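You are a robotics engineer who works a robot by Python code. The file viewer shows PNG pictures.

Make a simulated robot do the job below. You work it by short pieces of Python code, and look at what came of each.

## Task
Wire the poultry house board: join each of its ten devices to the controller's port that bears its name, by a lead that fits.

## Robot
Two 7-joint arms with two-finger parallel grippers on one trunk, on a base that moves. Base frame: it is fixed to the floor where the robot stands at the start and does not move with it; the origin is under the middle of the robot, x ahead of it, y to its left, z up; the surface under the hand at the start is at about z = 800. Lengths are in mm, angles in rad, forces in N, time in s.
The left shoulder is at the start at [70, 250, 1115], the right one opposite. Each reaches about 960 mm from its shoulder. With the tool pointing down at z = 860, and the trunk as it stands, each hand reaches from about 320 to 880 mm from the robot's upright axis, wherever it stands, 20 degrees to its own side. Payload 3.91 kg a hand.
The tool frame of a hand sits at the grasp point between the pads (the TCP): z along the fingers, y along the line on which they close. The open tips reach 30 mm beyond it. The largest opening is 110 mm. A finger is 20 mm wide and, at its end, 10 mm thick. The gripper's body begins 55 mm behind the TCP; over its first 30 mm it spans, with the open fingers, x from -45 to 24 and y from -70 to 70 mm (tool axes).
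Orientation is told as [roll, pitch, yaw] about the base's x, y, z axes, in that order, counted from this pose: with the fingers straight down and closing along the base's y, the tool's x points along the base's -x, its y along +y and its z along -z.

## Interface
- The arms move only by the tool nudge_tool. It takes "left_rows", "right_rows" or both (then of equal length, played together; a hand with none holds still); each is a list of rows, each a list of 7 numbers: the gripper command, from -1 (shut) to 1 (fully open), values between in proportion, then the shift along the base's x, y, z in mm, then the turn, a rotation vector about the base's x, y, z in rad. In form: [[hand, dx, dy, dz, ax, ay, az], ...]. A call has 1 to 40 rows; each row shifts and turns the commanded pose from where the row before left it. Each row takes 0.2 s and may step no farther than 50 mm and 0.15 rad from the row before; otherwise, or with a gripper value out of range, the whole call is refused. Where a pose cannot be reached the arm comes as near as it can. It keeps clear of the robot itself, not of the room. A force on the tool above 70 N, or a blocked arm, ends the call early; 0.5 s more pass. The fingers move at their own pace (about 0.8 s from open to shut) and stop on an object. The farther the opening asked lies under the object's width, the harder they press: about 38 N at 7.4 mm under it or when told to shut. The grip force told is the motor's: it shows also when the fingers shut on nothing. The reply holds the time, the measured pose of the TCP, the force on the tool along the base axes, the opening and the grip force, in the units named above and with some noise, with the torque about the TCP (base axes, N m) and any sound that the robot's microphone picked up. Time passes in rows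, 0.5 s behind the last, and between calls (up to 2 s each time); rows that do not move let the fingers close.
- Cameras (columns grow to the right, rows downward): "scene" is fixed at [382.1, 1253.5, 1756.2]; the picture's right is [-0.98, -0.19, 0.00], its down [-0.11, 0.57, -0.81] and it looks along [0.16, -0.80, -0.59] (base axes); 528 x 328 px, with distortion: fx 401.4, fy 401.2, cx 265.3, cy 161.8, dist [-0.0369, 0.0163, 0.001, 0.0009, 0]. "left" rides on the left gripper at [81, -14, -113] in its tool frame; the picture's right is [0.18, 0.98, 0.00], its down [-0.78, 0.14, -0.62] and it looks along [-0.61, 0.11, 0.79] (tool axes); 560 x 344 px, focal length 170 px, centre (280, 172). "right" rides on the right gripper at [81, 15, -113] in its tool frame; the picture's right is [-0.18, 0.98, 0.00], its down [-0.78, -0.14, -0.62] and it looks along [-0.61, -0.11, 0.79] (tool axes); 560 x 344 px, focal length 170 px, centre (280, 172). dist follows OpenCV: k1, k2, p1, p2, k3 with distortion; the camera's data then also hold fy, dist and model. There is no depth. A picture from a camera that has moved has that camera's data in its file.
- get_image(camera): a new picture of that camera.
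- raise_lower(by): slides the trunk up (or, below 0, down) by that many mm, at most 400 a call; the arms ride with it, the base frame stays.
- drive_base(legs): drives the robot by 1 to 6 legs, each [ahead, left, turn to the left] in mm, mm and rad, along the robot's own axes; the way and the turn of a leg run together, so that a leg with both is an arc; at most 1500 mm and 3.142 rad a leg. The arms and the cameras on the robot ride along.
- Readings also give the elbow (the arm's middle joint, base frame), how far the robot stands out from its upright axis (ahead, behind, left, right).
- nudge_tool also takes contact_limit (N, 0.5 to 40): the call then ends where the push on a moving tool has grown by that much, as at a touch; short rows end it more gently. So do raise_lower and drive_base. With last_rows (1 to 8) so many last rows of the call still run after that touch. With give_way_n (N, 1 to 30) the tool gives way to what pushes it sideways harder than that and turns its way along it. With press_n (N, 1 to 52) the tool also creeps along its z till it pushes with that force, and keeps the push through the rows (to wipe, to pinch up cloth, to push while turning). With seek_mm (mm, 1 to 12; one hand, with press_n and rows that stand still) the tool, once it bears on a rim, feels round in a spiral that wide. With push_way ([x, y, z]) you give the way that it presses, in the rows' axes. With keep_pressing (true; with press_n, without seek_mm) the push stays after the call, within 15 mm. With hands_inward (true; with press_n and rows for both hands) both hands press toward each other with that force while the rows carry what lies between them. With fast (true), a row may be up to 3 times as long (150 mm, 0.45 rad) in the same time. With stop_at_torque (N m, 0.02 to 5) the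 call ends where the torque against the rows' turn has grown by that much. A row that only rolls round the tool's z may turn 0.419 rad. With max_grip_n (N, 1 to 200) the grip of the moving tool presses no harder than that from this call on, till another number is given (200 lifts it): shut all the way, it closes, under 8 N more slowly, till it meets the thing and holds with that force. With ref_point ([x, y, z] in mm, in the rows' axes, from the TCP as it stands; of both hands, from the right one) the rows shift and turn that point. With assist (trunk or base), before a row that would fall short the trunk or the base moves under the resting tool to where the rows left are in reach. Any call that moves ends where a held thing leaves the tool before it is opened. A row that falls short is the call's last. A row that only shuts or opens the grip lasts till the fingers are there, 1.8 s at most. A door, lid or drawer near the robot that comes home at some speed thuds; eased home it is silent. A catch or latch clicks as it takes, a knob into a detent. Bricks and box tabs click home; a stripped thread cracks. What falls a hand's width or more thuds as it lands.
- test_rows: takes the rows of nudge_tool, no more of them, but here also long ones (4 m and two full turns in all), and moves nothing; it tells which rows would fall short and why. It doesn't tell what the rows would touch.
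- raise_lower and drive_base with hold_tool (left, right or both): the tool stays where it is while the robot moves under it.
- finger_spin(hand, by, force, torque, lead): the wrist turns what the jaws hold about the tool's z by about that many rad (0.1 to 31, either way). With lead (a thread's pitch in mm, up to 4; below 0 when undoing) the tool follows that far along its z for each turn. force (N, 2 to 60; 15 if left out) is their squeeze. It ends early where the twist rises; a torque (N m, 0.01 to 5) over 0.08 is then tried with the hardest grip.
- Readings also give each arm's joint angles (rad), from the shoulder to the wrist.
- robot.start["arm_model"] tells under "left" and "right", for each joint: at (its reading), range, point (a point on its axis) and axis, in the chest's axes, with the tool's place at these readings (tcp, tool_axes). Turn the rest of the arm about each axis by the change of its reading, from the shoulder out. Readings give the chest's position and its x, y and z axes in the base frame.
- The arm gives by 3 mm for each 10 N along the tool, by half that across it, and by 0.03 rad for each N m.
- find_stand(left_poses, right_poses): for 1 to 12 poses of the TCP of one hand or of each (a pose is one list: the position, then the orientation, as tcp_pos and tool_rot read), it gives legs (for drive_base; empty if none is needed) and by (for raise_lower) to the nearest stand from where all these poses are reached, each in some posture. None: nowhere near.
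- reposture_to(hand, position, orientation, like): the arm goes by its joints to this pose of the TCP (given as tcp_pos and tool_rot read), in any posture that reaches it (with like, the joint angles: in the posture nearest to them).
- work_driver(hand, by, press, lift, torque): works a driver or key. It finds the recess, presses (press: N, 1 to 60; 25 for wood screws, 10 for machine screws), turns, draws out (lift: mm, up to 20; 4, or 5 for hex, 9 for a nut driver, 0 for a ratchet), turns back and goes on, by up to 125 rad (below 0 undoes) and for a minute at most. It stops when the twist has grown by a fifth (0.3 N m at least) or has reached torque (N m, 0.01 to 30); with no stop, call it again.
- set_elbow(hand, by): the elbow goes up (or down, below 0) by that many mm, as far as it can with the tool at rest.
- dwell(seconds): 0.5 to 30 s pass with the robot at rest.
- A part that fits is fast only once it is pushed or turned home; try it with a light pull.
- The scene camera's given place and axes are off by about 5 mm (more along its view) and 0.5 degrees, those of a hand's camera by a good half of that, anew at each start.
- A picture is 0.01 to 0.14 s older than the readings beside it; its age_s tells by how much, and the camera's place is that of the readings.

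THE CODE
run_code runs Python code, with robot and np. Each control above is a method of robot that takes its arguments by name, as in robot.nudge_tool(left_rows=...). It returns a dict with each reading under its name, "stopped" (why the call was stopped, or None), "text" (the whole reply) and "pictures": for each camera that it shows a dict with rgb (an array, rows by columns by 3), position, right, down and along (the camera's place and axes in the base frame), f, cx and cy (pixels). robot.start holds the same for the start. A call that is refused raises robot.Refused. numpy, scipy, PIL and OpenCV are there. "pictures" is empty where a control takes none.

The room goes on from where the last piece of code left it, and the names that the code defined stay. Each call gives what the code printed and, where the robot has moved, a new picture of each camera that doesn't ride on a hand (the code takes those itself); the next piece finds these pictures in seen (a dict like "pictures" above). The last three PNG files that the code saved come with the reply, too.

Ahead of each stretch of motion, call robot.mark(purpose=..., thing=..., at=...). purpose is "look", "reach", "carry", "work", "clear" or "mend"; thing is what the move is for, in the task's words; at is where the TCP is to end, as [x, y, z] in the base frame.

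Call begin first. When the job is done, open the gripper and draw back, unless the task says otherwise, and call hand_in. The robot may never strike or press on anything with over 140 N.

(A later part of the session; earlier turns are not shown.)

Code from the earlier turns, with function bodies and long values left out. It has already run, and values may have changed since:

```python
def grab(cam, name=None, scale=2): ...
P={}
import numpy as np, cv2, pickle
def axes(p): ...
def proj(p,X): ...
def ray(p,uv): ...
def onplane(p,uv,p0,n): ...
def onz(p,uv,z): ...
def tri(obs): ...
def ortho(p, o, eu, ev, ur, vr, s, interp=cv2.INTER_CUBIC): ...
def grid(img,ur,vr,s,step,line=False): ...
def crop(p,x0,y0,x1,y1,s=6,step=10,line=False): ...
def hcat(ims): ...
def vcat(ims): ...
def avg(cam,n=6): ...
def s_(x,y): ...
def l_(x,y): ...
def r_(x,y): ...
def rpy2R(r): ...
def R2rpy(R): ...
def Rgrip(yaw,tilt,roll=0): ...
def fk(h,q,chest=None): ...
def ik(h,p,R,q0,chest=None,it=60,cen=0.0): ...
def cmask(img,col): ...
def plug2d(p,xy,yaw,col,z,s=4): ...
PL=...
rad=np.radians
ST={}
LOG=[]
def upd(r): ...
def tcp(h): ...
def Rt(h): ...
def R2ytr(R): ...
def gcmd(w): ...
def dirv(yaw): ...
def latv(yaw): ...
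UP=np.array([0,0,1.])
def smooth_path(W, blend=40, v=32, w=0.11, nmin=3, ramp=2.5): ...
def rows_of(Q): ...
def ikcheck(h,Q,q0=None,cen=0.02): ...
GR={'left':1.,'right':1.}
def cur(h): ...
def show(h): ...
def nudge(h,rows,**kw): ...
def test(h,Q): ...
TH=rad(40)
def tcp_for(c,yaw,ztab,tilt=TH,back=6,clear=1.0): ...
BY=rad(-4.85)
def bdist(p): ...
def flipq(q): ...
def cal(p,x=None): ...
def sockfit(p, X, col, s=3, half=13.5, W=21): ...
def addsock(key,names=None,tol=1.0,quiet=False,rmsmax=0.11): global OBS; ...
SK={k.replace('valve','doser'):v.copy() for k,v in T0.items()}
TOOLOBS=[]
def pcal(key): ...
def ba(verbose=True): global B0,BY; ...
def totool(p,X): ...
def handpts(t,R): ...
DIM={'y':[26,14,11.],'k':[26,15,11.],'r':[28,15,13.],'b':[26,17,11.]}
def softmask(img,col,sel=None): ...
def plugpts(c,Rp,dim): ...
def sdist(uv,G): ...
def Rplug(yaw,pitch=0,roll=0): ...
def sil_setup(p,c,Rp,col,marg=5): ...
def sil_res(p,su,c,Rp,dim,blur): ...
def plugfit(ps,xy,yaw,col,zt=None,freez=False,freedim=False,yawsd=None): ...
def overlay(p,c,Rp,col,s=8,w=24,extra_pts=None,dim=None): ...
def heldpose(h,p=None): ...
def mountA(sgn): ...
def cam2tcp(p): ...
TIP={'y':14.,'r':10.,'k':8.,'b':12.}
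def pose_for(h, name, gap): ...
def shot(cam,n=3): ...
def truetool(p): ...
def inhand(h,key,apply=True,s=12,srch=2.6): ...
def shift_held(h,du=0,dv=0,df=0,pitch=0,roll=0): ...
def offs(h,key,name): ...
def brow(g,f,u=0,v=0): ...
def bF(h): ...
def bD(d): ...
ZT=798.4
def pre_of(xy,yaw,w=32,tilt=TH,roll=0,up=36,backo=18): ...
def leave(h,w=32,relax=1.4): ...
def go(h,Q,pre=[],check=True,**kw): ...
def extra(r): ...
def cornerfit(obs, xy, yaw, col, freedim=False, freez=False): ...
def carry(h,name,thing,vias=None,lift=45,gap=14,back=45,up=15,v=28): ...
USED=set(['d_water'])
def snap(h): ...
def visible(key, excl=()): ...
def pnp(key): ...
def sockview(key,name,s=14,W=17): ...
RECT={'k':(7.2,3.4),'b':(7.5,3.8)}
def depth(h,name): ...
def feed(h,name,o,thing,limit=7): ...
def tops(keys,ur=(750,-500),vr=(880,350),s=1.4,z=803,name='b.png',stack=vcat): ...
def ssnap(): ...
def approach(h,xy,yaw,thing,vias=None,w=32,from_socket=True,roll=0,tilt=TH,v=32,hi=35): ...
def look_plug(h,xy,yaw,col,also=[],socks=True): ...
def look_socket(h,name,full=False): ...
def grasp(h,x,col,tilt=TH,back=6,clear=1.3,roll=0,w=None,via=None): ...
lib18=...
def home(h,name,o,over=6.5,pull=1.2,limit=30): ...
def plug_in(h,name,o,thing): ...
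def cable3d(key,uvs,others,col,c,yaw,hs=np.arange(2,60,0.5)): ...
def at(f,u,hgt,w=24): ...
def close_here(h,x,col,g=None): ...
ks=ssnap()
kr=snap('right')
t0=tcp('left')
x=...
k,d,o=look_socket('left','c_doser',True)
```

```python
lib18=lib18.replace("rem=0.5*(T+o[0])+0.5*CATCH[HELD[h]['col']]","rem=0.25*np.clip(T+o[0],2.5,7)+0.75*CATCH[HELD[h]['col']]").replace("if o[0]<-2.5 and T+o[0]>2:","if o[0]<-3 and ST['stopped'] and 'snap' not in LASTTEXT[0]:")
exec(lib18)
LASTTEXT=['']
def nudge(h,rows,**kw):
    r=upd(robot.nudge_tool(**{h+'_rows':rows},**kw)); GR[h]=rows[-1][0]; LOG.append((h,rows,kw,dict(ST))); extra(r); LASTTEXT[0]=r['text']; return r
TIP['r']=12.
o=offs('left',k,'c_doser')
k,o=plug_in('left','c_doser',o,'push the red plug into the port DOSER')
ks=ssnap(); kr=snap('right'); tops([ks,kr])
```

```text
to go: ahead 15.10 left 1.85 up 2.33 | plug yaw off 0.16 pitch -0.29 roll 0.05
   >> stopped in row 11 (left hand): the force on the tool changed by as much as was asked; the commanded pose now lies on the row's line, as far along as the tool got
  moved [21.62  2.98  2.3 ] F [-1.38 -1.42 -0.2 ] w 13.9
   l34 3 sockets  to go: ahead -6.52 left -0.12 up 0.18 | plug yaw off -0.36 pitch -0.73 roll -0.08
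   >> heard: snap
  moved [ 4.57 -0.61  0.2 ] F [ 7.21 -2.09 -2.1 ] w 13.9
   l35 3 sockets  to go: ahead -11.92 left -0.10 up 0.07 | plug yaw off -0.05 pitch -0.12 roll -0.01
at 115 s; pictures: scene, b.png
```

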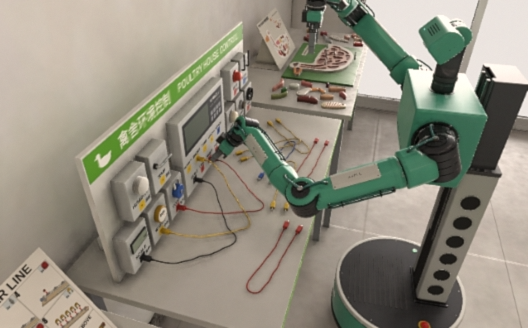

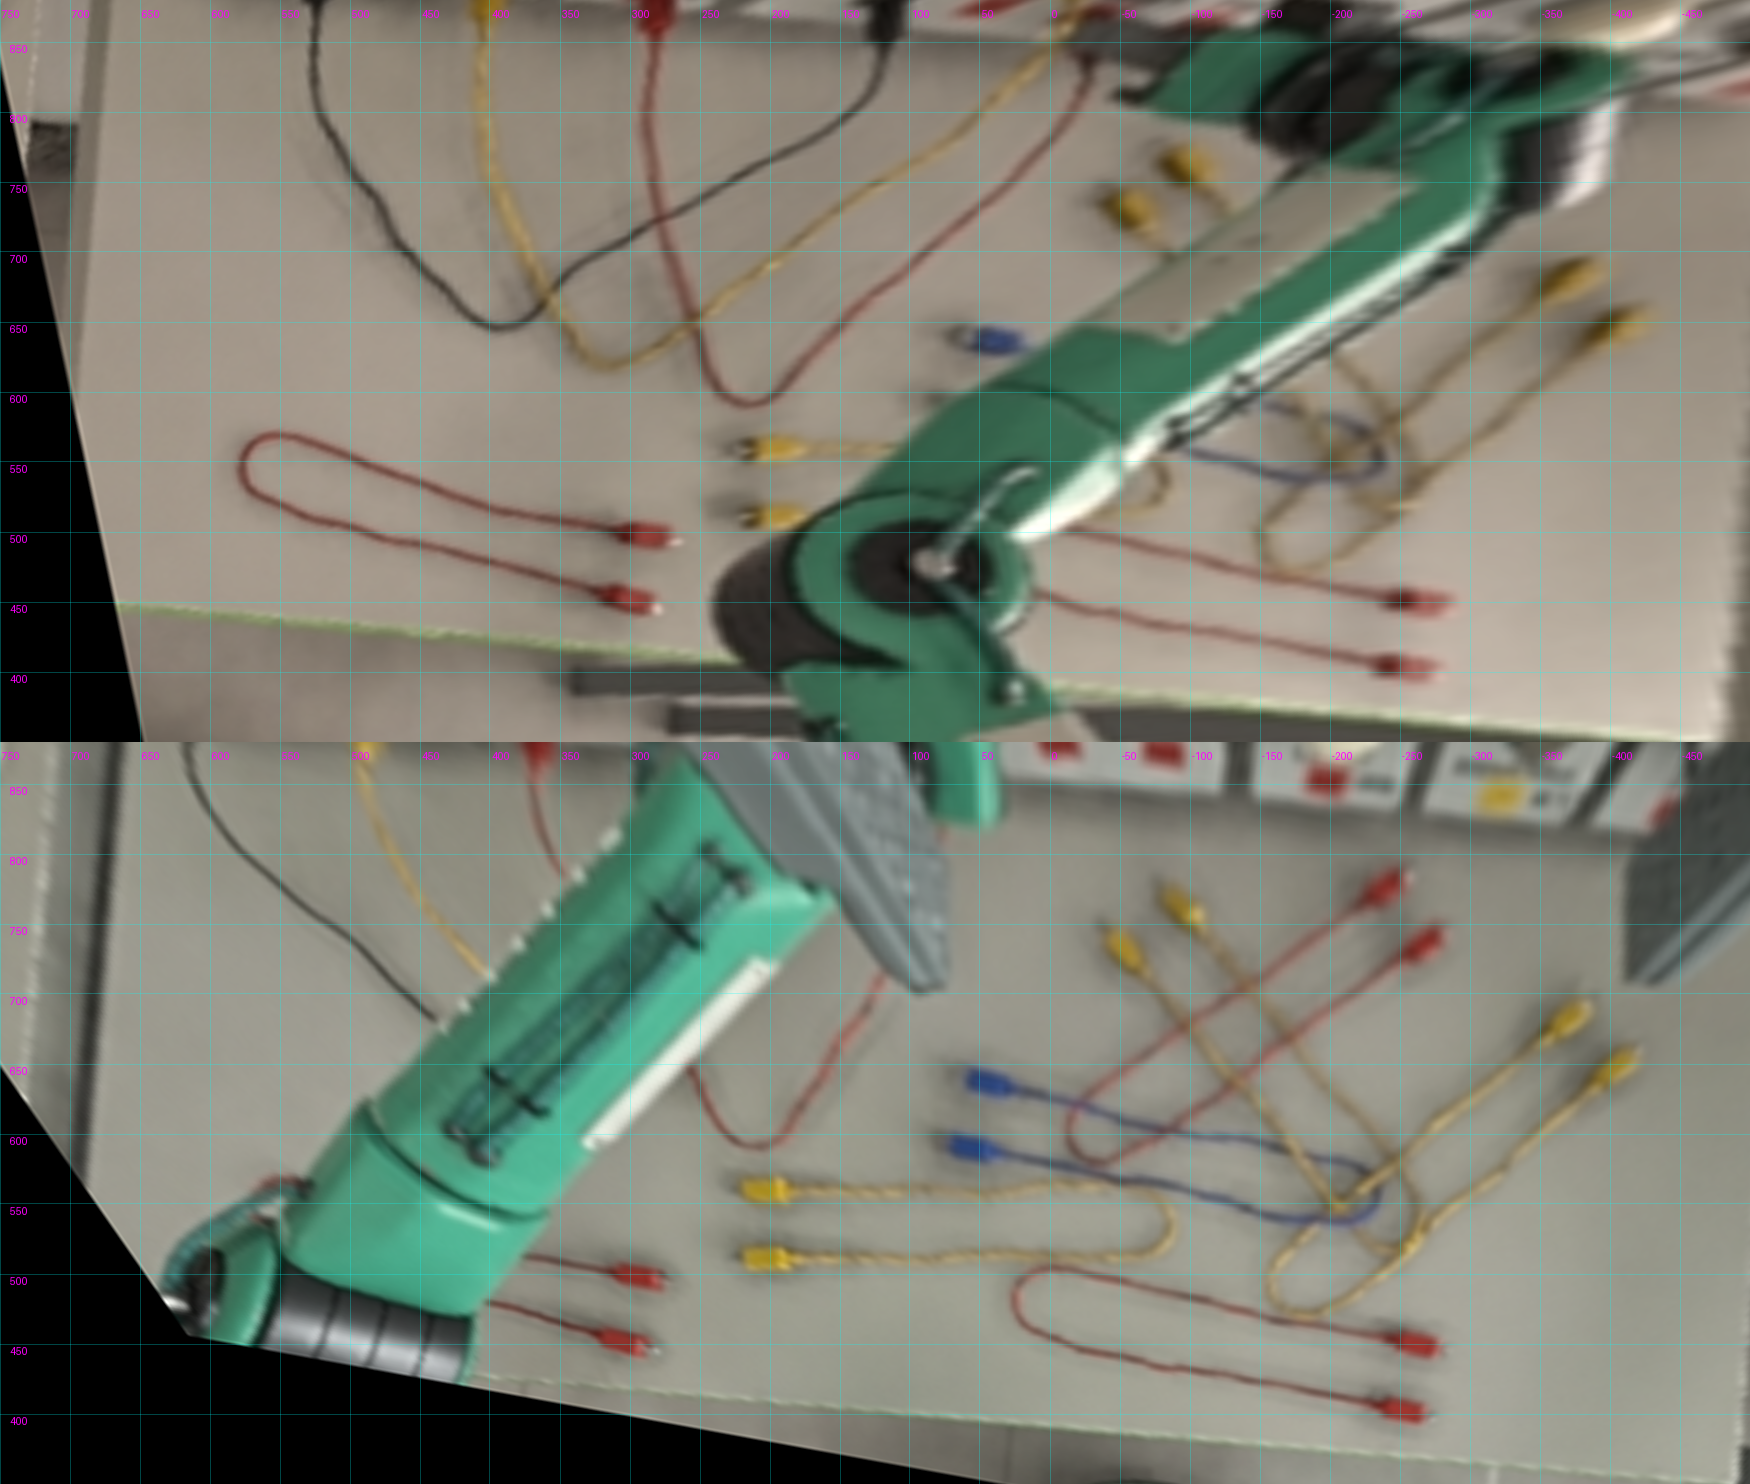

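```python
q0=np.array(ST['right_joint angles']); print(q0,ST['right_tcp_pos'])
ch=ST['chest position']
for end,yw_,tl in [((530,-230,985),42,20),((500,-260,1000),42,25),((520,-250,1000),0,30)]:
    qe,e,er,pts=ik('right',np.array(end,float),Rgrip(rad(yw_),rad(tl)),[1.2,0.9,-1.0,1.7,1.6,-1.4,0.0],ch,cen=0.02,it=80)
    print(end,qe,e,er,pts[3])
    for t in np.linspace(0,1,9):
        p,R,pts,ax=fk('right',q0+(qe-q0)*t,ch); print('   ',p.round(),'board dist %.0f'%bdist(p+R[:,2]*30),R[:,2])
def reach(h,xy,yaw,seeds,z=None,tilt=TH):
    g=tcp_for(xy,yaw,ZT,tilt) if z is None else np.r_[xy,z]
    for s in seeds:
        q,e,er,pts=ik(h,g+np.array([-4,0,4]),Rgrip(yaw,tilt),s,ch,cen=0.05,it=150); print('  ',h,np.round(xy),round(np.degrees(yaw)),'err %.1f %.3f'%(e,er),q,'elbow',pts[3].round())
sd=[[1.1,0.6,-1.1,1.4,0.8,-1.2,0.7]]
for nm in ['Y2a','Y2b','R3a','R3b','Y3a','Y3b','R4a','R4b','Ba','Bb','Y4a','Y4b']:
    print(nm)
    for h in ['right','left']: reach(h,np.array(PL[nm][:2],float),rad(PL[nm][2]),sd)
for nm in ['c_hum','c_lamp','c_temp','d_lamp','d_fan','d_modem','d_siren','d_hum']:
    print(nm); t=SK[nm]-dirv(BY)*32+UP*24
    for h in ['right','left']: reach(h,t[:2],BY,sd,z=t[2])
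```

```text
[ 2.2   0.51 -1.4   1.57 -0.97  2.01 -1.9 ] [485.7, -121.8, 1305.0]
(530, -230, 985) [ 1.33  1.01 -1.15  2.12  1.46 -1.5   0.34] 0.00015778966921414656 5.376857186144033e-07 [ 296.3  -580.39 1069.85]
    [ 481. -123. 1310.] board dist 341 [ 0.01 -0.   -1.  ]
    [ 457.  -52. 1295.] board dist 380 [-0.22  0.49 -0.84]
    [ 446.   -9. 1330.] board dist 400 [-0.36  0.83 -0.42]
    [ 477.   -3. 1377.] board dist 365 [-0.23  0.97  0.06]
    [ 549.  -31. 1387.] board dist 280 [0.13 0.93 0.35]
    [ 626.  -77. 1331.] board dist 187 [0.55 0.78 0.28]
    [ 662. -128. 1217.] board dist 140 [ 0.79  0.61 -0.11]
    [ 627. -178. 1085.] board dist 172 [ 0.67  0.43 -0.6 ]
    [ 530. -230.  985.] board dist 277 [ 0.25  0.23 -0.94]
(500, -260, 1000) [ 1.26  1.16 -1.04  2.22  1.49 -1.43  0.3 ] 0.00016022954940413673 4.0565932017560413e-07 [ 243.24 -611.14 1071.96]
    [ 481. -123. 1310.] board dist 341 [ 0.01 -0.   -1.  ]
    [ 454.  -60. 1295.] board dist 382 [-0.23  0.49 -0.84]
    [ 439.  -25. 1331.] board dist 406 [-0.37  0.83 -0.41]
    [ 465.  -28. 1378.] board dist 376 [-0.25  0.97  0.08]
    [ 530.  -62. 1391.] board dist 298 [0.11 0.92 0.37]
    [ 601. -112. 1340.] board dist 210 [0.53 0.78 0.33]
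    [ 634. -164. 1231.] board dist 165 [ 0.78  0.62 -0.04]
    [ 599. -212. 1101.] board dist 197 [ 0.71  0.46 -0.54]
    [ 500. -260. 1000.] board dist 303 [ 0.31  0.28 -0.91]
(520, -250, 1000) [ 1.37  1.03 -1.19  2.29  1.14 -1.61  1.18] 0.0003434145962044045 8.607778892288769e-07 [ 291.11 -585.13 1080.23]
    [ 481. -123. 1310.] board dist 341 [ 0.01 -0.   -1.  ]
    [ 459.  -51. 1290.] board dist 377 [-0.18  0.48 -0.86]
    [ 443.   -4. 1316.] board dist 401 [-0.3   0.83 -0.48]
    [ 464.    7. 1357.] board dist 379 [-0.2   0.98 -0.02]
    [ 522.  -15. 1369.] board dist 309 [0.13 0.95 0.28]
    [ 589.  -60. 1325.] board dist 225 [0.54 0.79 0.27]
    [ 627. -118. 1225.] board dist 174 [ 0.82  0.57 -0.04]
    [ 604. -181. 1101.] board dist 191 [ 0.81  0.3  -0.5 ]
    [ 520. -250. 1000.] board dist 277 [ 0.5   0.   -0.87]
Y2a
   right [760. -94.] 50 err 0.0 0.000 [ 1.07  0.54 -1.13  1.41  1.21 -0.97 -0.14] elbow [ 385. -442.  954.]
   left [760. -94.] 50 err 5.7 0.007 [ 1.29 -0.4  -1.4   0.48  0.52 -1.62  1.78] elbow [ 420.   74. 1021.]
Y2b
   right [730. -54.] 42 err 0.0 0.000 [ 1.05  0.51 -1.17  1.56  0.97 -1.    0.23] elbow [ 387. -432.  947.]
   left [730. -54.] 42 err 0.0 0.000 [ 1.26 -0.12 -1.46  1.02  0.56 -1.73  1.82] elbow [449. 179. 998.]
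R3a
   right [ 775. -238.] -57 err 0.0 0.000 [ 1.22  0.37 -1.34  1.24  0.55 -1.72  1.77] elbow [ 430. -380.  990.]
   left [ 775. -238.] -57 err 0.0 0.000 [ 1.24 -0.2  -1.29  0.7   1.22 -0.85 -0.17] elbow [442. 149. 998.]
R3b
   right [ 735. -267.] -57 err 0.0 0.000 [ 1.22  0.51 -1.4   1.43  0.61 -1.75  1.85] elbow [ 412. -429.  998.]
   left [ 735. -267.] -57 err 0.0 0.000 [ 1.23 -0.19 -1.34  0.84  1.12 -0.86  0.01] elbow [440. 152. 991.]
Y3a
   right [ 682. -369.] -55 err 0.0 0.000 [ 1.14  0.79 -1.34  1.68  0.59 -1.7   1.79] elbow [ 343. -523.  999.]
   left [ 682. -369.] -55 err 22.5 0.025 [ 1.26 -0.4  -1.45  0.67  1.09 -0.81  0.19] elbow [ 416.   74. 1009.]
Y3b
   right [ 645. -400.] -55 err 0.0 0.000 [ 1.1   0.91 -1.31  1.81  0.59 -1.7   1.8 ] elbow [ 308. -555. 1002.]
   left [ 645. -400.] -55 err 57.7 0.065 [ 1.26 -0.4  -1.5   0.72  1.03 -0.83  0.31] elbow [ 416.   74. 1007.]
R4a
   right [ 450. -265.] -98 err 2.9 0.149 [ 1.45  0.65 -1.83  2.05  1.34 -2.01  3.  ] elbow [ 399. -479. 1073.]
   left [ 450. -265.] -98 err 0.0 0.000 [ 1.09  0.03 -1.42  1.62  1.24 -1.03 -0.22] elbow [429. 239. 934.]
R4b
   right [ 402. -255.] -98 err 7.6 0.299 [ 1.42  0.64 -1.83  2.17  1.37 -2.01  3.  ] elbow [ 399. -477. 1063.]
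   left [ 402. -255.] -98 err 0.0 0.000 [ 1.06  0.05 -1.44  1.76  1.14 -1.05 -0.09] elbow [423. 250. 923.]
Ba
   right [636.  44.] 78 err 0.0 0.000 [ 1.06  0.43 -1.21  1.58  1.35 -1.03 -0.38] elbow [ 400. -401.  942.]
   left [636.  44.] 78 err 0.0 0.000 [ 1.55  0.   -1.93  1.26  1.33 -1.83  2.62] elbow [ 472.  231. 1104.]
Bb
   right [590.  56.] 81 err 0.0 0.000 [ 1.04  0.45 -1.24  1.7   1.32 -1.03 -0.32] elbow [ 394. -409.  937.]
   left [590.  56.] 81 err 0.0 0.000 [ 1.62  0.03 -2.01  1.43  1.45 -1.8   2.79] elbow [ 472.  244. 1129.]
Y4a
   right [559. 202.] 91 err 0.0 0.000 [ 1.1   0.13 -1.33  1.49  1.33 -1.03 -0.37] elbow [ 431. -284.  942.]
   left [559. 202.] 91 err 0.0 0.000 [ 1.65  0.38 -2.04  1.7   1.43 -1.8   2.91] elbow [ 450.  379. 1137.]
Y4b
   right [511. 202.] 91 err 0.0 0.000 [ 1.08  0.16 -1.36  1.64  1.24 -1.03 -0.23] elbow [ 426. -296.  934.]
   left [511. 202.] 91 err 0.0 0.032 [ 1.64  0.41 -2.03  1.85  1.44 -1.83  3.  ] elbow [ 445.  392. 1134.]
c_hum
   right [821. 224.] -5 err 1273.0 2.886 [ 2.97 -0.12 -1.26  0.03  0.34 -0.41 -3.  ] elbow [ 133. -183. 1506.]
   left [821. 224.] -5 err 0.0 0.000 [ 1.3   0.58 -1.14  1.36  0.88 -1.21  0.64] elbow [ 406.  454. 1033.]
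c_lamp
   right [812. 123.] -5 err 0.0 0.000 [ 1.35 -0.2  -1.35  0.77  0.62 -1.25  1.12] elbow [ 452. -154. 1036.]
   left [812. 123.] -5 err 0.0 0.000 [ 1.21  0.41 -1.19  1.33  0.71 -1.2   0.8 ] elbow [425. 392. 994.]
c_temp
   right [809.  89.] -5 err 0.0 0.000 [ 1.45 -0.08 -1.36  0.94  0.72 -1.35  1.12] elbow [ 467. -199. 1073.]
   left [809.  89.] -5 err 0.0 0.000 [ 1.35  0.37 -1.24  1.34  0.8  -1.29  0.85] elbow [ 445.  374. 1041.]
d_lamp
   right [ 786. -188.] -5 err 0.0 0.000 [ 1.18  0.54 -1.2   1.47  0.65 -1.28  0.98] elbow [ 401. -440.  988.]
   left [ 786. -188.] -5 err 0.0 0.000 [ 1.33 -0.27 -1.38  0.75  0.65 -1.17  1.03] elbow [ 443.  123. 1031.]
d_fan
   right [ 766. -417.] -5 err 0.0 0.000 [ 1.06  0.91 -1.04  1.48  0.86 -1.07  0.64] elbow [ 303. -558.  999.]
   left [ 766. -417.] -5 err 427.6 0.487 [ 1.39 -0.4  -1.42  0.04  0.67 -1.05  1.03] elbow [ 428.   74. 1056.]
d_modem
   right [ 770. -367.] -5 err 0.0 0.000 [ 1.4   0.87 -1.14  1.52  1.   -1.32  0.69] elbow [ 343. -545. 1079.]
   left [ 770. -367.] -5 err 852.3 2.455 [ 2.97 -0.4  -0.35  0.03  1.47 -1.94 -3.  ] elbow [ 116.   86. 1480.]
d_siren
   right [ 780. -247.] -5 err 0.0 0.000 [ 1.47  0.67 -1.25  1.52  0.94 -1.38  0.89] elbow [ 396. -486. 1092.]
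   left [ 780. -247.] -5 err 61.2 0.072 [ 1.65 -0.4  -1.46  0.46  1.   -1.22  0.92] elbow [ 431.   74. 1149.]
d_hum
   right [846. 511.] -5 err 541.8 0.623 [ 1.63 -0.4  -1.3   0.03  0.6  -1.36  1.18] elbow [ 432.  -78. 1143.]
   left [846. 511.] -5 err 0.0 0.000 [ 1.41  0.79 -0.98  0.93  1.21 -1.18 -0.04] elbow [ 365.  520. 1081.]
at 115 s; pictures: none, as the robot has not moved
```

```python
end=np.array([530,-230,975.]); Re=Rgrip(rad(45),rad(20))
qe,e,er,pts=ik('right',end,Re,[1.25,0.95,-1.1,2.1,1.46,-1.5,0.3],ch,cen=0.02,it=40); print(qe)
robot.mark(purpose='reach',thing='yellow lead in the pile',at=tcp_for((760,-94),rad(50),ZT).tolist())
r=upd(robot.reposture_to(hand='right',position=end.tolist(),orientation=R2rpy(Re).tolist(),like=qe.tolist())); extra(r); show('right'); print(bF('left'))
k=snap('right'); crop(P[k],0,0,560,344,3,50).save('a.png')
ur=(50,-450);vr=(800,400); grid(ortho(cal(P[k]),[0,0,802],[0,1,0],[1,0,0],ur,vr,3),ur,vr,3,50,False).save('b.png')
```

```text
[ 1.29  1.01 -1.13  2.11  1.45 -1.49  0.28]
 right t=120.5 tcp [ 531.1 -229.   976.2] ytr [44.81 20.17  0.  ] F [0.8, 0.6, 0.4] T [0.01, 0.02, -0.01] w 110.2 gf 0.1 stop None
   q [1.297, 1.014, -1.127, 2.124, 1.456, -1.485, 0.284] elbow [290.2, -579.4, 1065.4] chest [5.3, -0.5, 1115.9]
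[ 6.94 -2.51 -0.3 ]
at 120 s; pictures: scene, a.png, b.png
```

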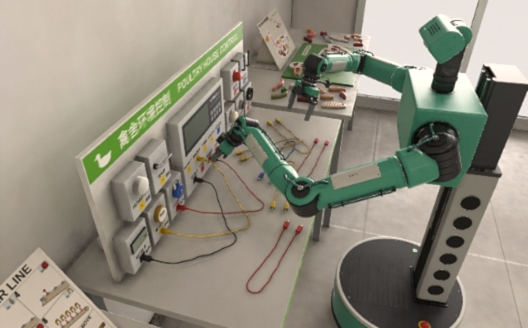

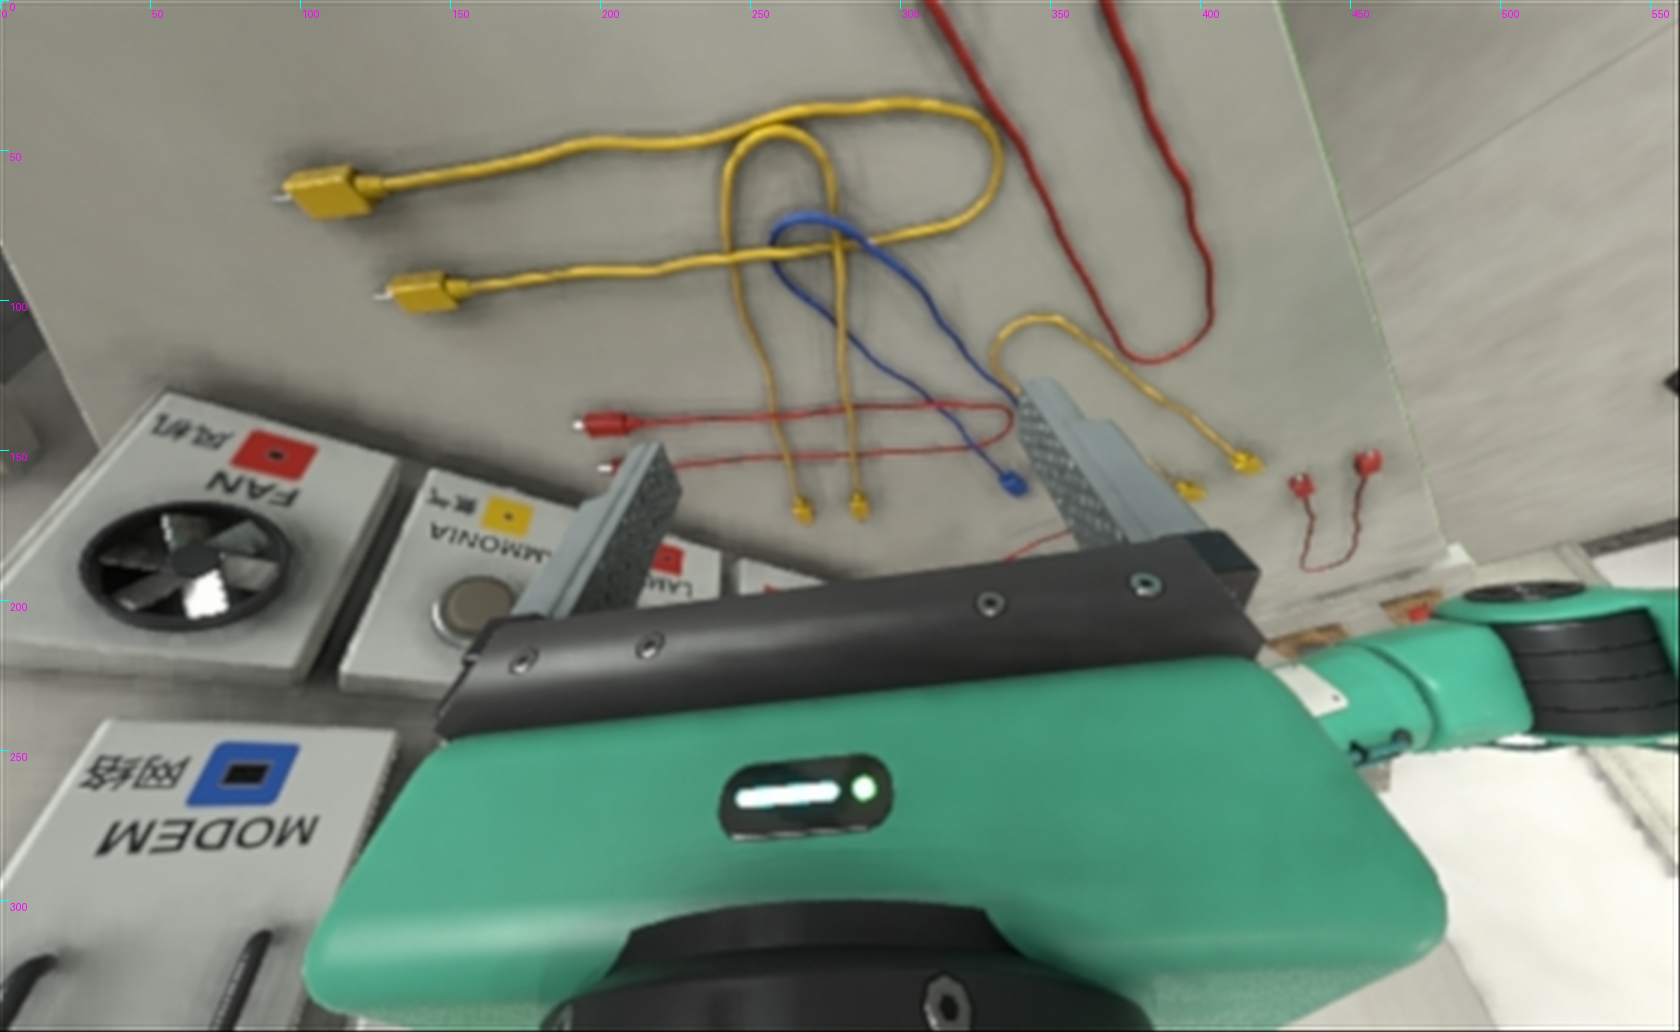

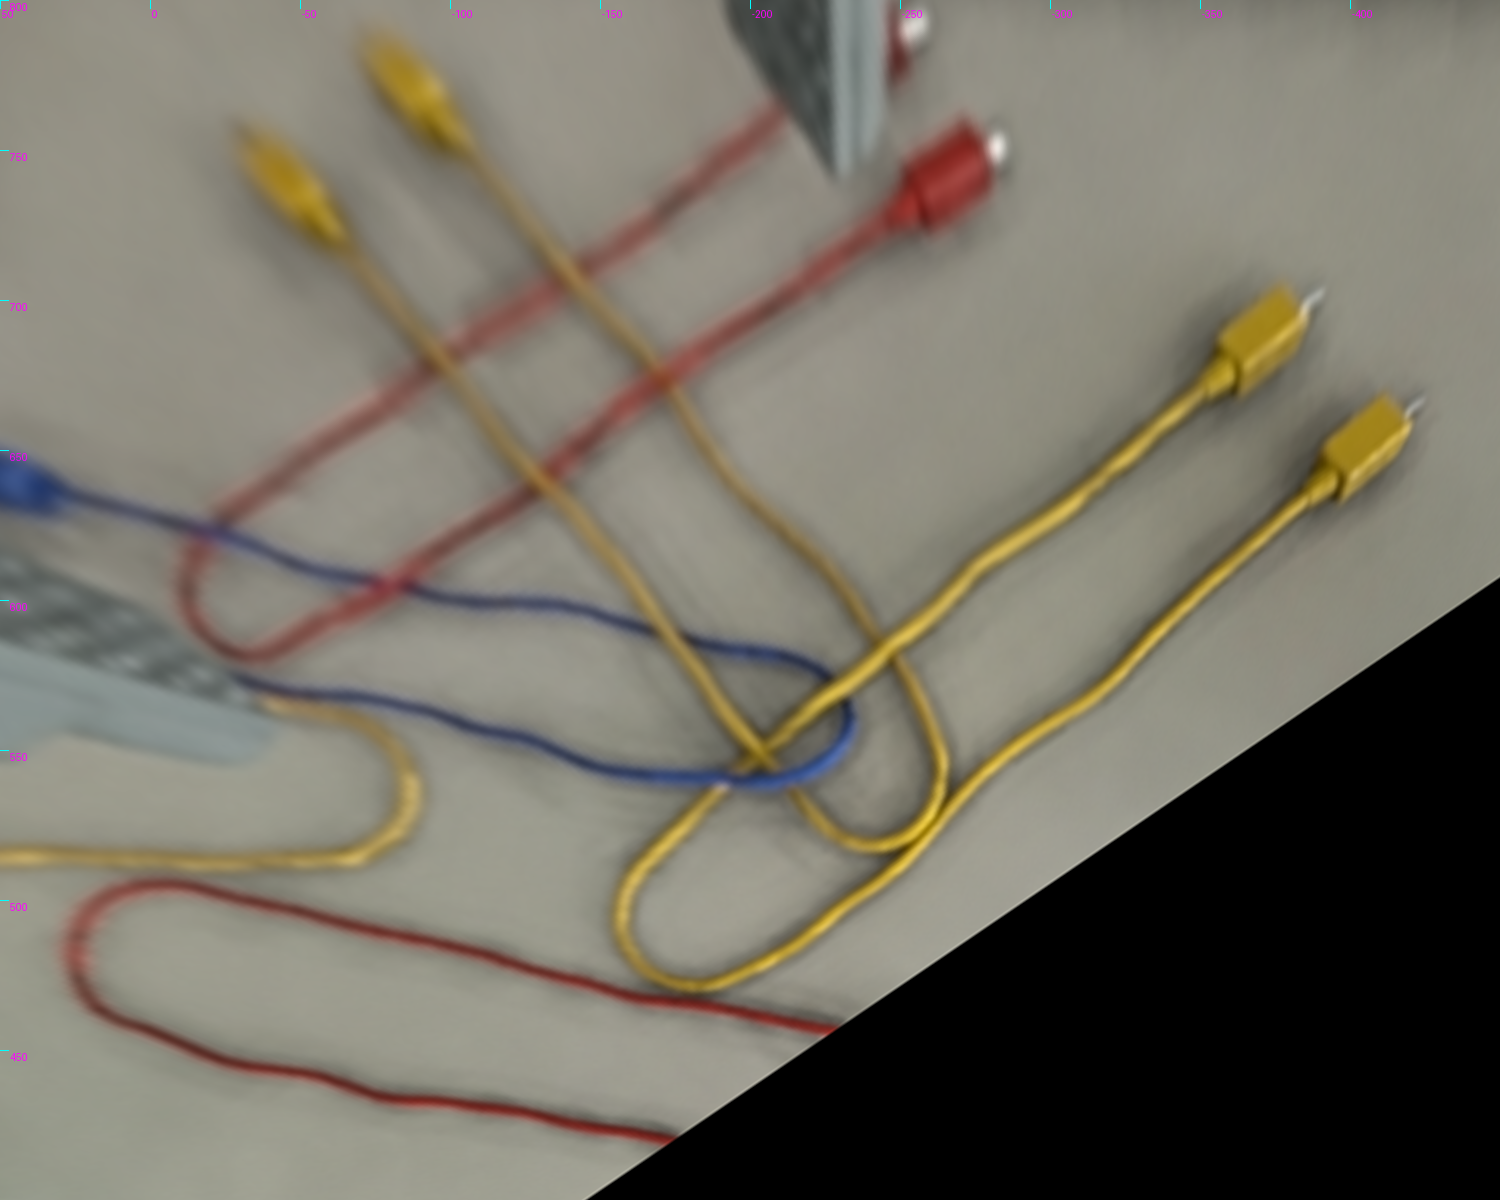

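```python
kR=k
im=addsock(kR,['d_fan','d_amm','d_modem'],tol=1.0)
hcat([crop(P[kR],205,135,235,165,14,5),crop(P[kR],330,118,360,148,14,5)]).save('b.png')
for kk in ['l21','l22','l23']: pass
hcat([sockview(kR,'d_modem'),sockview('l21','c_modem'),sockview('l22','c_modem'),sockview('l15','c_modem')]).save('a.png')
hcat([crop(P['l1'],268,102,306,128,16,5),crop(P['l2'],178,143,218,169,16,5)]).save('c.png')
```

```text
r10 d_fan ok  du -0.3 dz 2.5 half [13.69 12.59] rms 0.02
   r10 d_amm ok  du -0.3 dz 2.4 half [13.41 12.34] rms 0.01
   r10 d_modem ok  du -0.0 dz 2.3 half [13.76 12.81] rms 0.04
at 120 s; pictures: b.png, a.png, c.png
```

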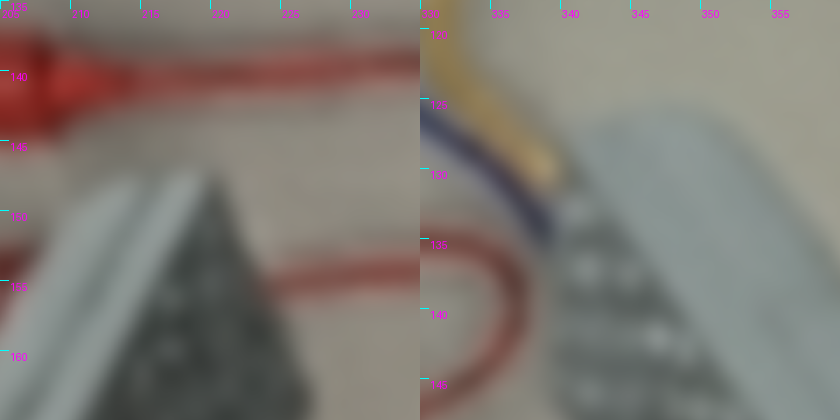

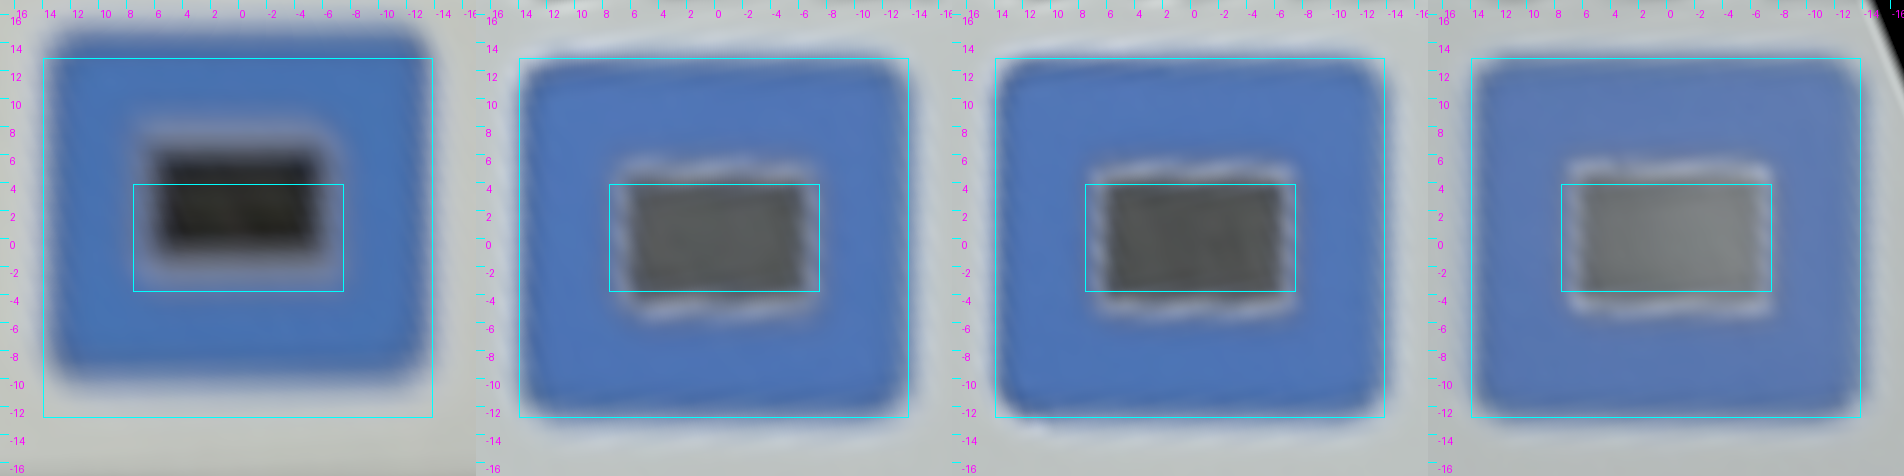

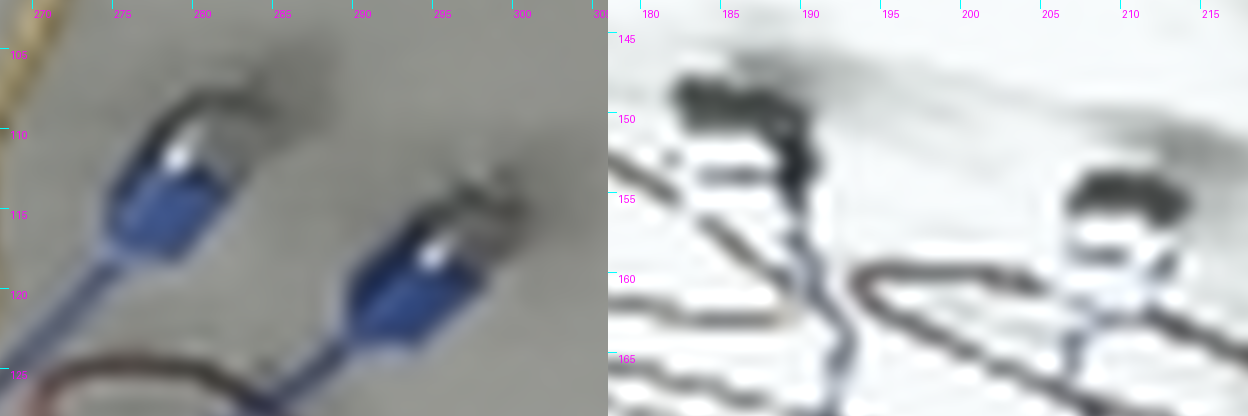

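```python
TOOLOBS+= [(kR,np.array([10,-56.1,30]),np.array([219.6,147.3]),0.8),(kR,np.array([10,56.1,30]),np.array([340.3,127.3]),1.0)]
ba(); RECT['b']=(7.0,5.1)
x,e=plugfit([pcal('l8'),pcal('left0')],(497.5,291.3),rad(-99),'r'); print(x[:2],np.degrees(x[2]),e)
approach('left',x[:2],x[2],'red lead for LAMP, first plug',vias=[(0.35,(650,110,950)),(0.7,(540,250,930))],w=30)
k,x=look_plug('left',x[:2],x[2],'r',also=['left0'])
```

```text
scene t [ 0.93  5.77 -9.76] r deg [-0.46 -0.    0.57] c [-0.03  0.08] sd [3.35 2.89 2.41]
left t [-0.85 -0.3  -2.36] r deg [-0.08 -0.05  0.09] c [-0.56 -0.45] sd [0.41 0.38 0.34]
right t [-0.5   0.39  0.57] r deg [ 0.02 -0.12 -0.19] c [-0.42 -0.26] sd [0.78 0.71 0.85]
yaw -4.94 d -0.82 sd d 0.39 sd uz [0.35 0.37]
[('c_hum', [103.0, 934.0]), ('c_water', [35.0, 934.0]), ('c_temp', [-33.1, 934.0]), ('c_amm', [-101.1, 934.0]), ('c_modem', [-169.2, 934.0])]
[('c_scale', [69.0, 863.9]), ('c_lamp', [0.9, 864.0]), ('c_doser', [-67.1, 863.9]), ('c_fan', [-135.3, 863.9]), ('c_siren', [-203.3, 863.9])]
[('d_scale', [440.2, 850.9]), ('d_water', [325.2, 850.9]), ('d_doser', [210.1, 850.9]), ('d_lamp', [-310.3, 850.9]), ('d_amm', [-425.3, 850.9]), ('d_fan', [-540.3, 850.9])]
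[('d_hum', [390.2, 1011.0]), ('d_temp', [270.1, 1011.0]), ('d_siren', [-370.3, 1011.0]), ('d_modem', [-490.4, 1011.0])]
{'l1': 0.04, 'l10': 0.05, 'l11': 0.01, 'l13': 0.03, 'l15': 0.03, 'l16': 0.04, 'l17': 0.03, 'l18': 0.01, 'l2': 0.01, 'l21': 0.03, 'l22': 0.03, 'l23': 0.04, 'l24': 0.01, 'l27': 0.01, 'l28': 0.01, 'l29': 0.01, 'l30': 0.01, 'l33': 0.02, 'l34': 0.01, 'l35': 0.02, 'l4': 0.05, 'l5': 0.03, 'l6': 0.01, 'l7': 0.02, 'l8': 0.03, 'left0': 0.1, 'r1': 0.08, 'r10': 0.02, 'right0': 0.09, 's1': 0.06, 'scene0': 0.12}
[496.38 290.46] -101.79001061300902 0.1656400866634125
 ik left worst 0.0 q [ 0.86  1.21 -0.97  1.82  2.   -1.35 -1.32] elbow [ 197.  618. 1024.] wrist [ 525.  445. 1014.]
 left t=125.8 tcp [500.3 326.8 864.8] ytr [-101.55   39.99    0.18] F [1.4, 0.2, 0.0] T [-0.01, 0.03, 0.04] w 29.7 gf 0.0 stop None
   q [0.838, 1.208, -0.937, 1.822, 1.991, -1.353, -1.318] elbow [195.2, 617.4, 1019.0] chest [3.8, 0.8, 1114.4]
  pose fix [-0.01 -0.29  0.04] [-0.04  0.01  0.05] res px [0.02 0.04]
   l36 plug [496.84 290.99] yaw -99.3 rms 0.13
at 126 s; pictures: scene, a.png
```

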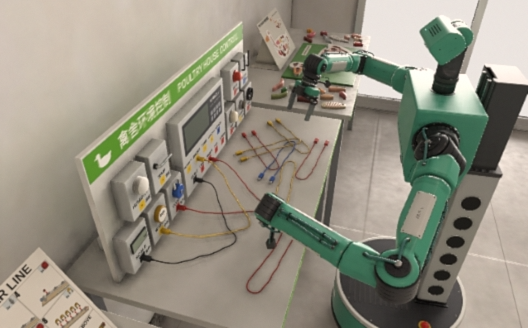

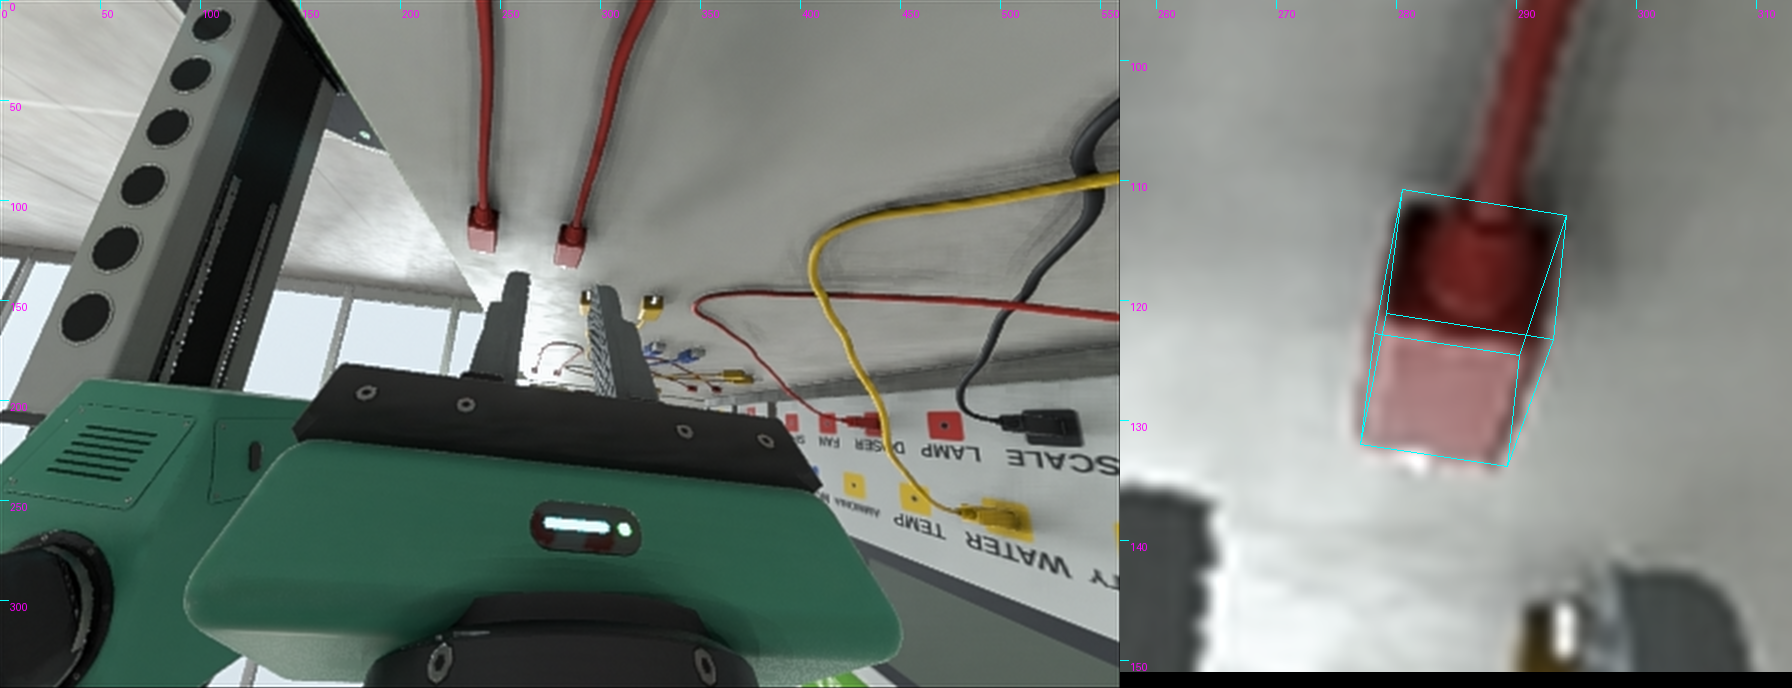

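```python
ZT=798.8; x[1]+=0.5
k,d=grasp('left',x,'r',back=7)
```

```text
left t=128.0 tcp [501.9 310.2 829.5] ytr [-99.61  39.71  -0.18] F [0.8, 0.1, -0.1] T [-0.01, 0.08, 0.01] w 13.9 gf 37.8 stop None
   q [0.789, 1.176, -0.962, 1.827, 1.932, -1.276, -1.288] elbow [197.3, 613.9, 1001.6] chest [3.8, 0.8, 1114.4]
  aimed [499.84 309.87 829.51]
   l37 plug in tool [ 1.44  0.   31.18] lat -0.6
  in hand: front-top -1.88 rear-top 1.69 rear-bottom 2.02
at 128 s; pictures: scene, a.png
```

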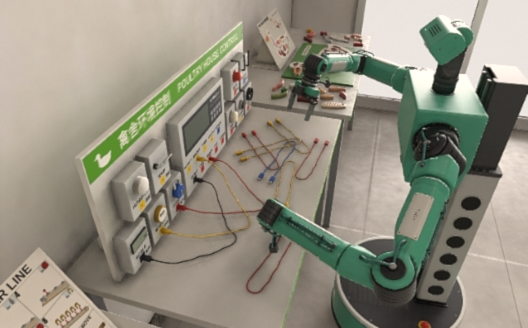

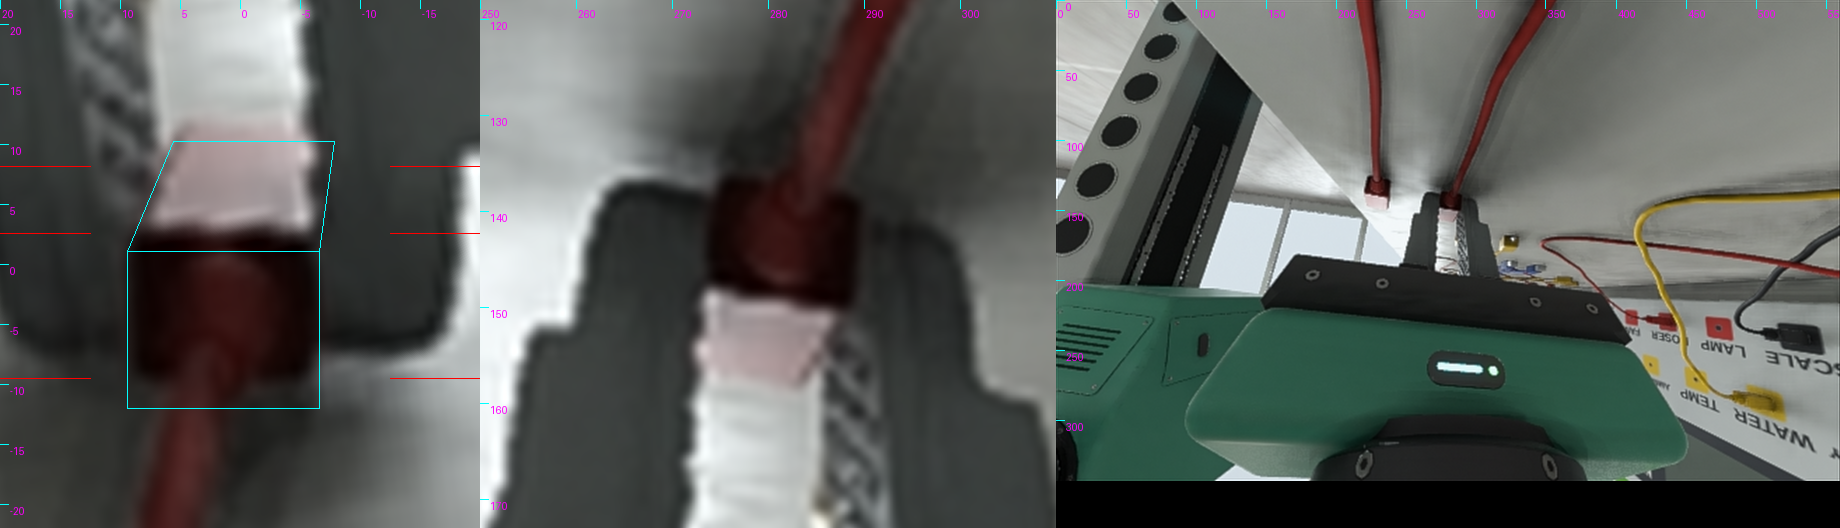

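```python
shift_held('left',dv=1.25,df=1.2)
carry('left','c_lamp','red lead to the controller port LAMP',vias=[(0.35,(545,205,915)),(0.75,(660,120,915))],lift=50,up=6)
k,d,o=look_socket('left','c_lamp')
```

```text
ik left worst 0.0 q [ 1.16  0.44 -1.13  1.43  0.67 -1.27  0.82] elbow [412. 404. 976.] wrist [ 660.  136. 1038.]
 left t=133.1 tcp [783.9 124.1 889.1] ytr [-4.6  39.94  0.04] F [0.6, -0.9, -0.3] T [0.01, 0.02, 0.02] w 13.9 gf 38.0 stop None
   q [1.133, 0.429, -1.087, 1.442, 0.634, -1.286, 0.805] elbow [409.3, 399.4, 967.3] chest [4.0, -1.6, 1116.2]
  pose fix [-0.47 -0.24 -1.36] [ 0.02 -0.02 -0.03] res px [0.02 0.05 0.02 0.02]
  in hand: front-top 2.23 rear-top 0.56 rear-bottom -0.12
  to go: ahead 14.45 left 0.63 up -1.47 | plug yaw off 0.38 pitch 0.10 roll 0.05
   l38
at 133 s; pictures: scene, a.png
```

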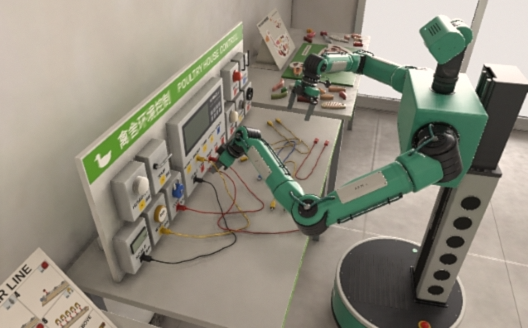

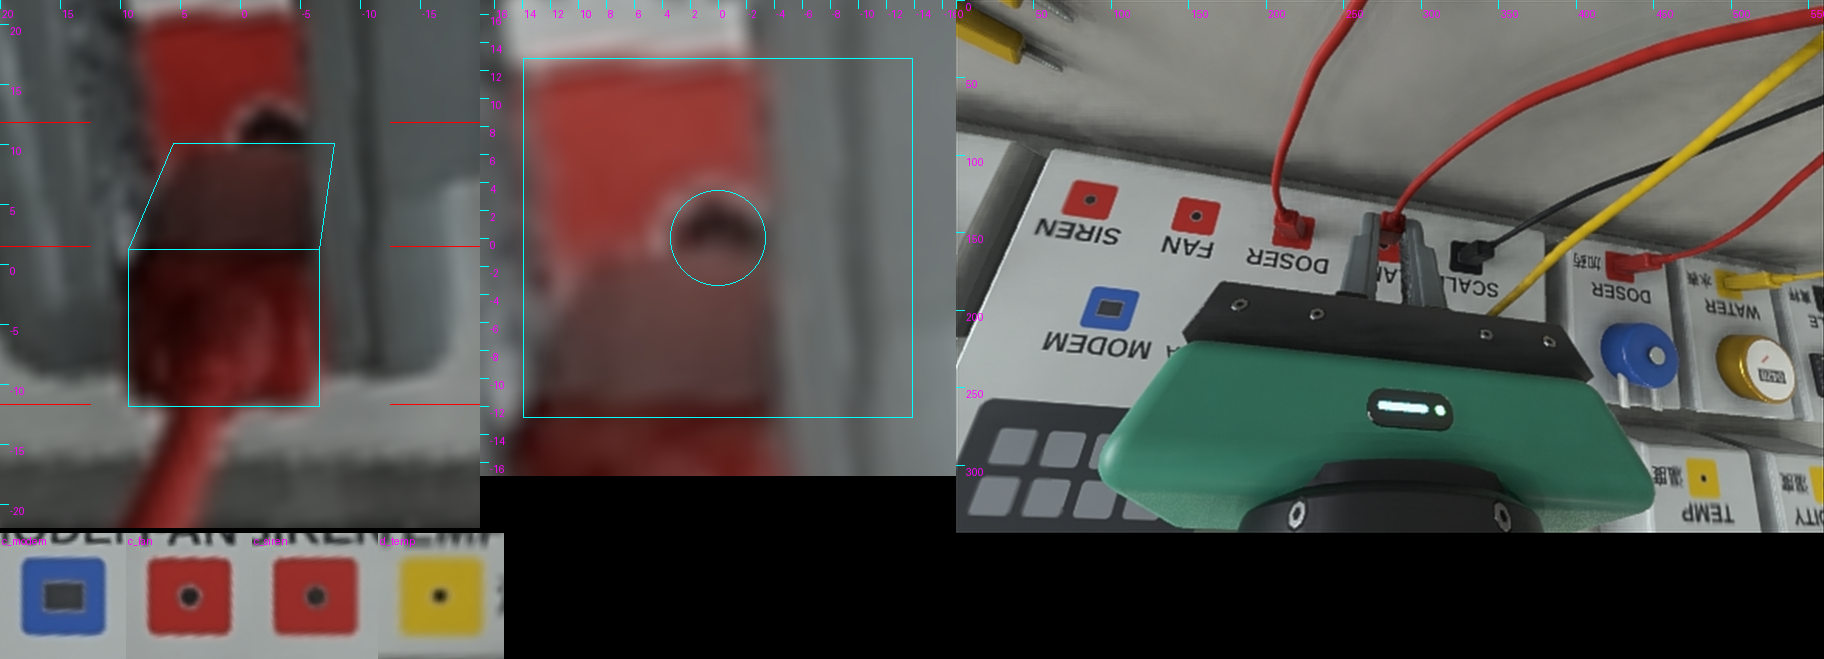

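```python
o[2]-=0.15
k,o=plug_in('left','c_lamp',o,'push the red plug into the port LAMP')
ks=ssnap(); kr=snap('right'); tops([ks,kr])
```

```text
>> stopped in row 12 (left hand): the force on the tool changed by as much as was asked; the commanded pose now lies on the row's line, as far along as the tool got
  moved [21.23  1.73 -2.  ] F [ 0.61 -0.05  2.  ] w 13.9
   l39 4 sockets  to go: ahead -6.52 left 0.00 up 0.76 | plug yaw off 0.37 pitch 0.28 roll -0.01
   >> heard: snap
  moved [5.47 1.78 0.6 ] F [ 5.3  -2.05 -0.6 ] w 13.9
   l40 3 sockets  to go: ahead -11.04 left -0.00 up 0.62 | plug yaw off 0.34 pitch 0.10 roll -0.04
at 139 s; pictures: scene, b.png
```

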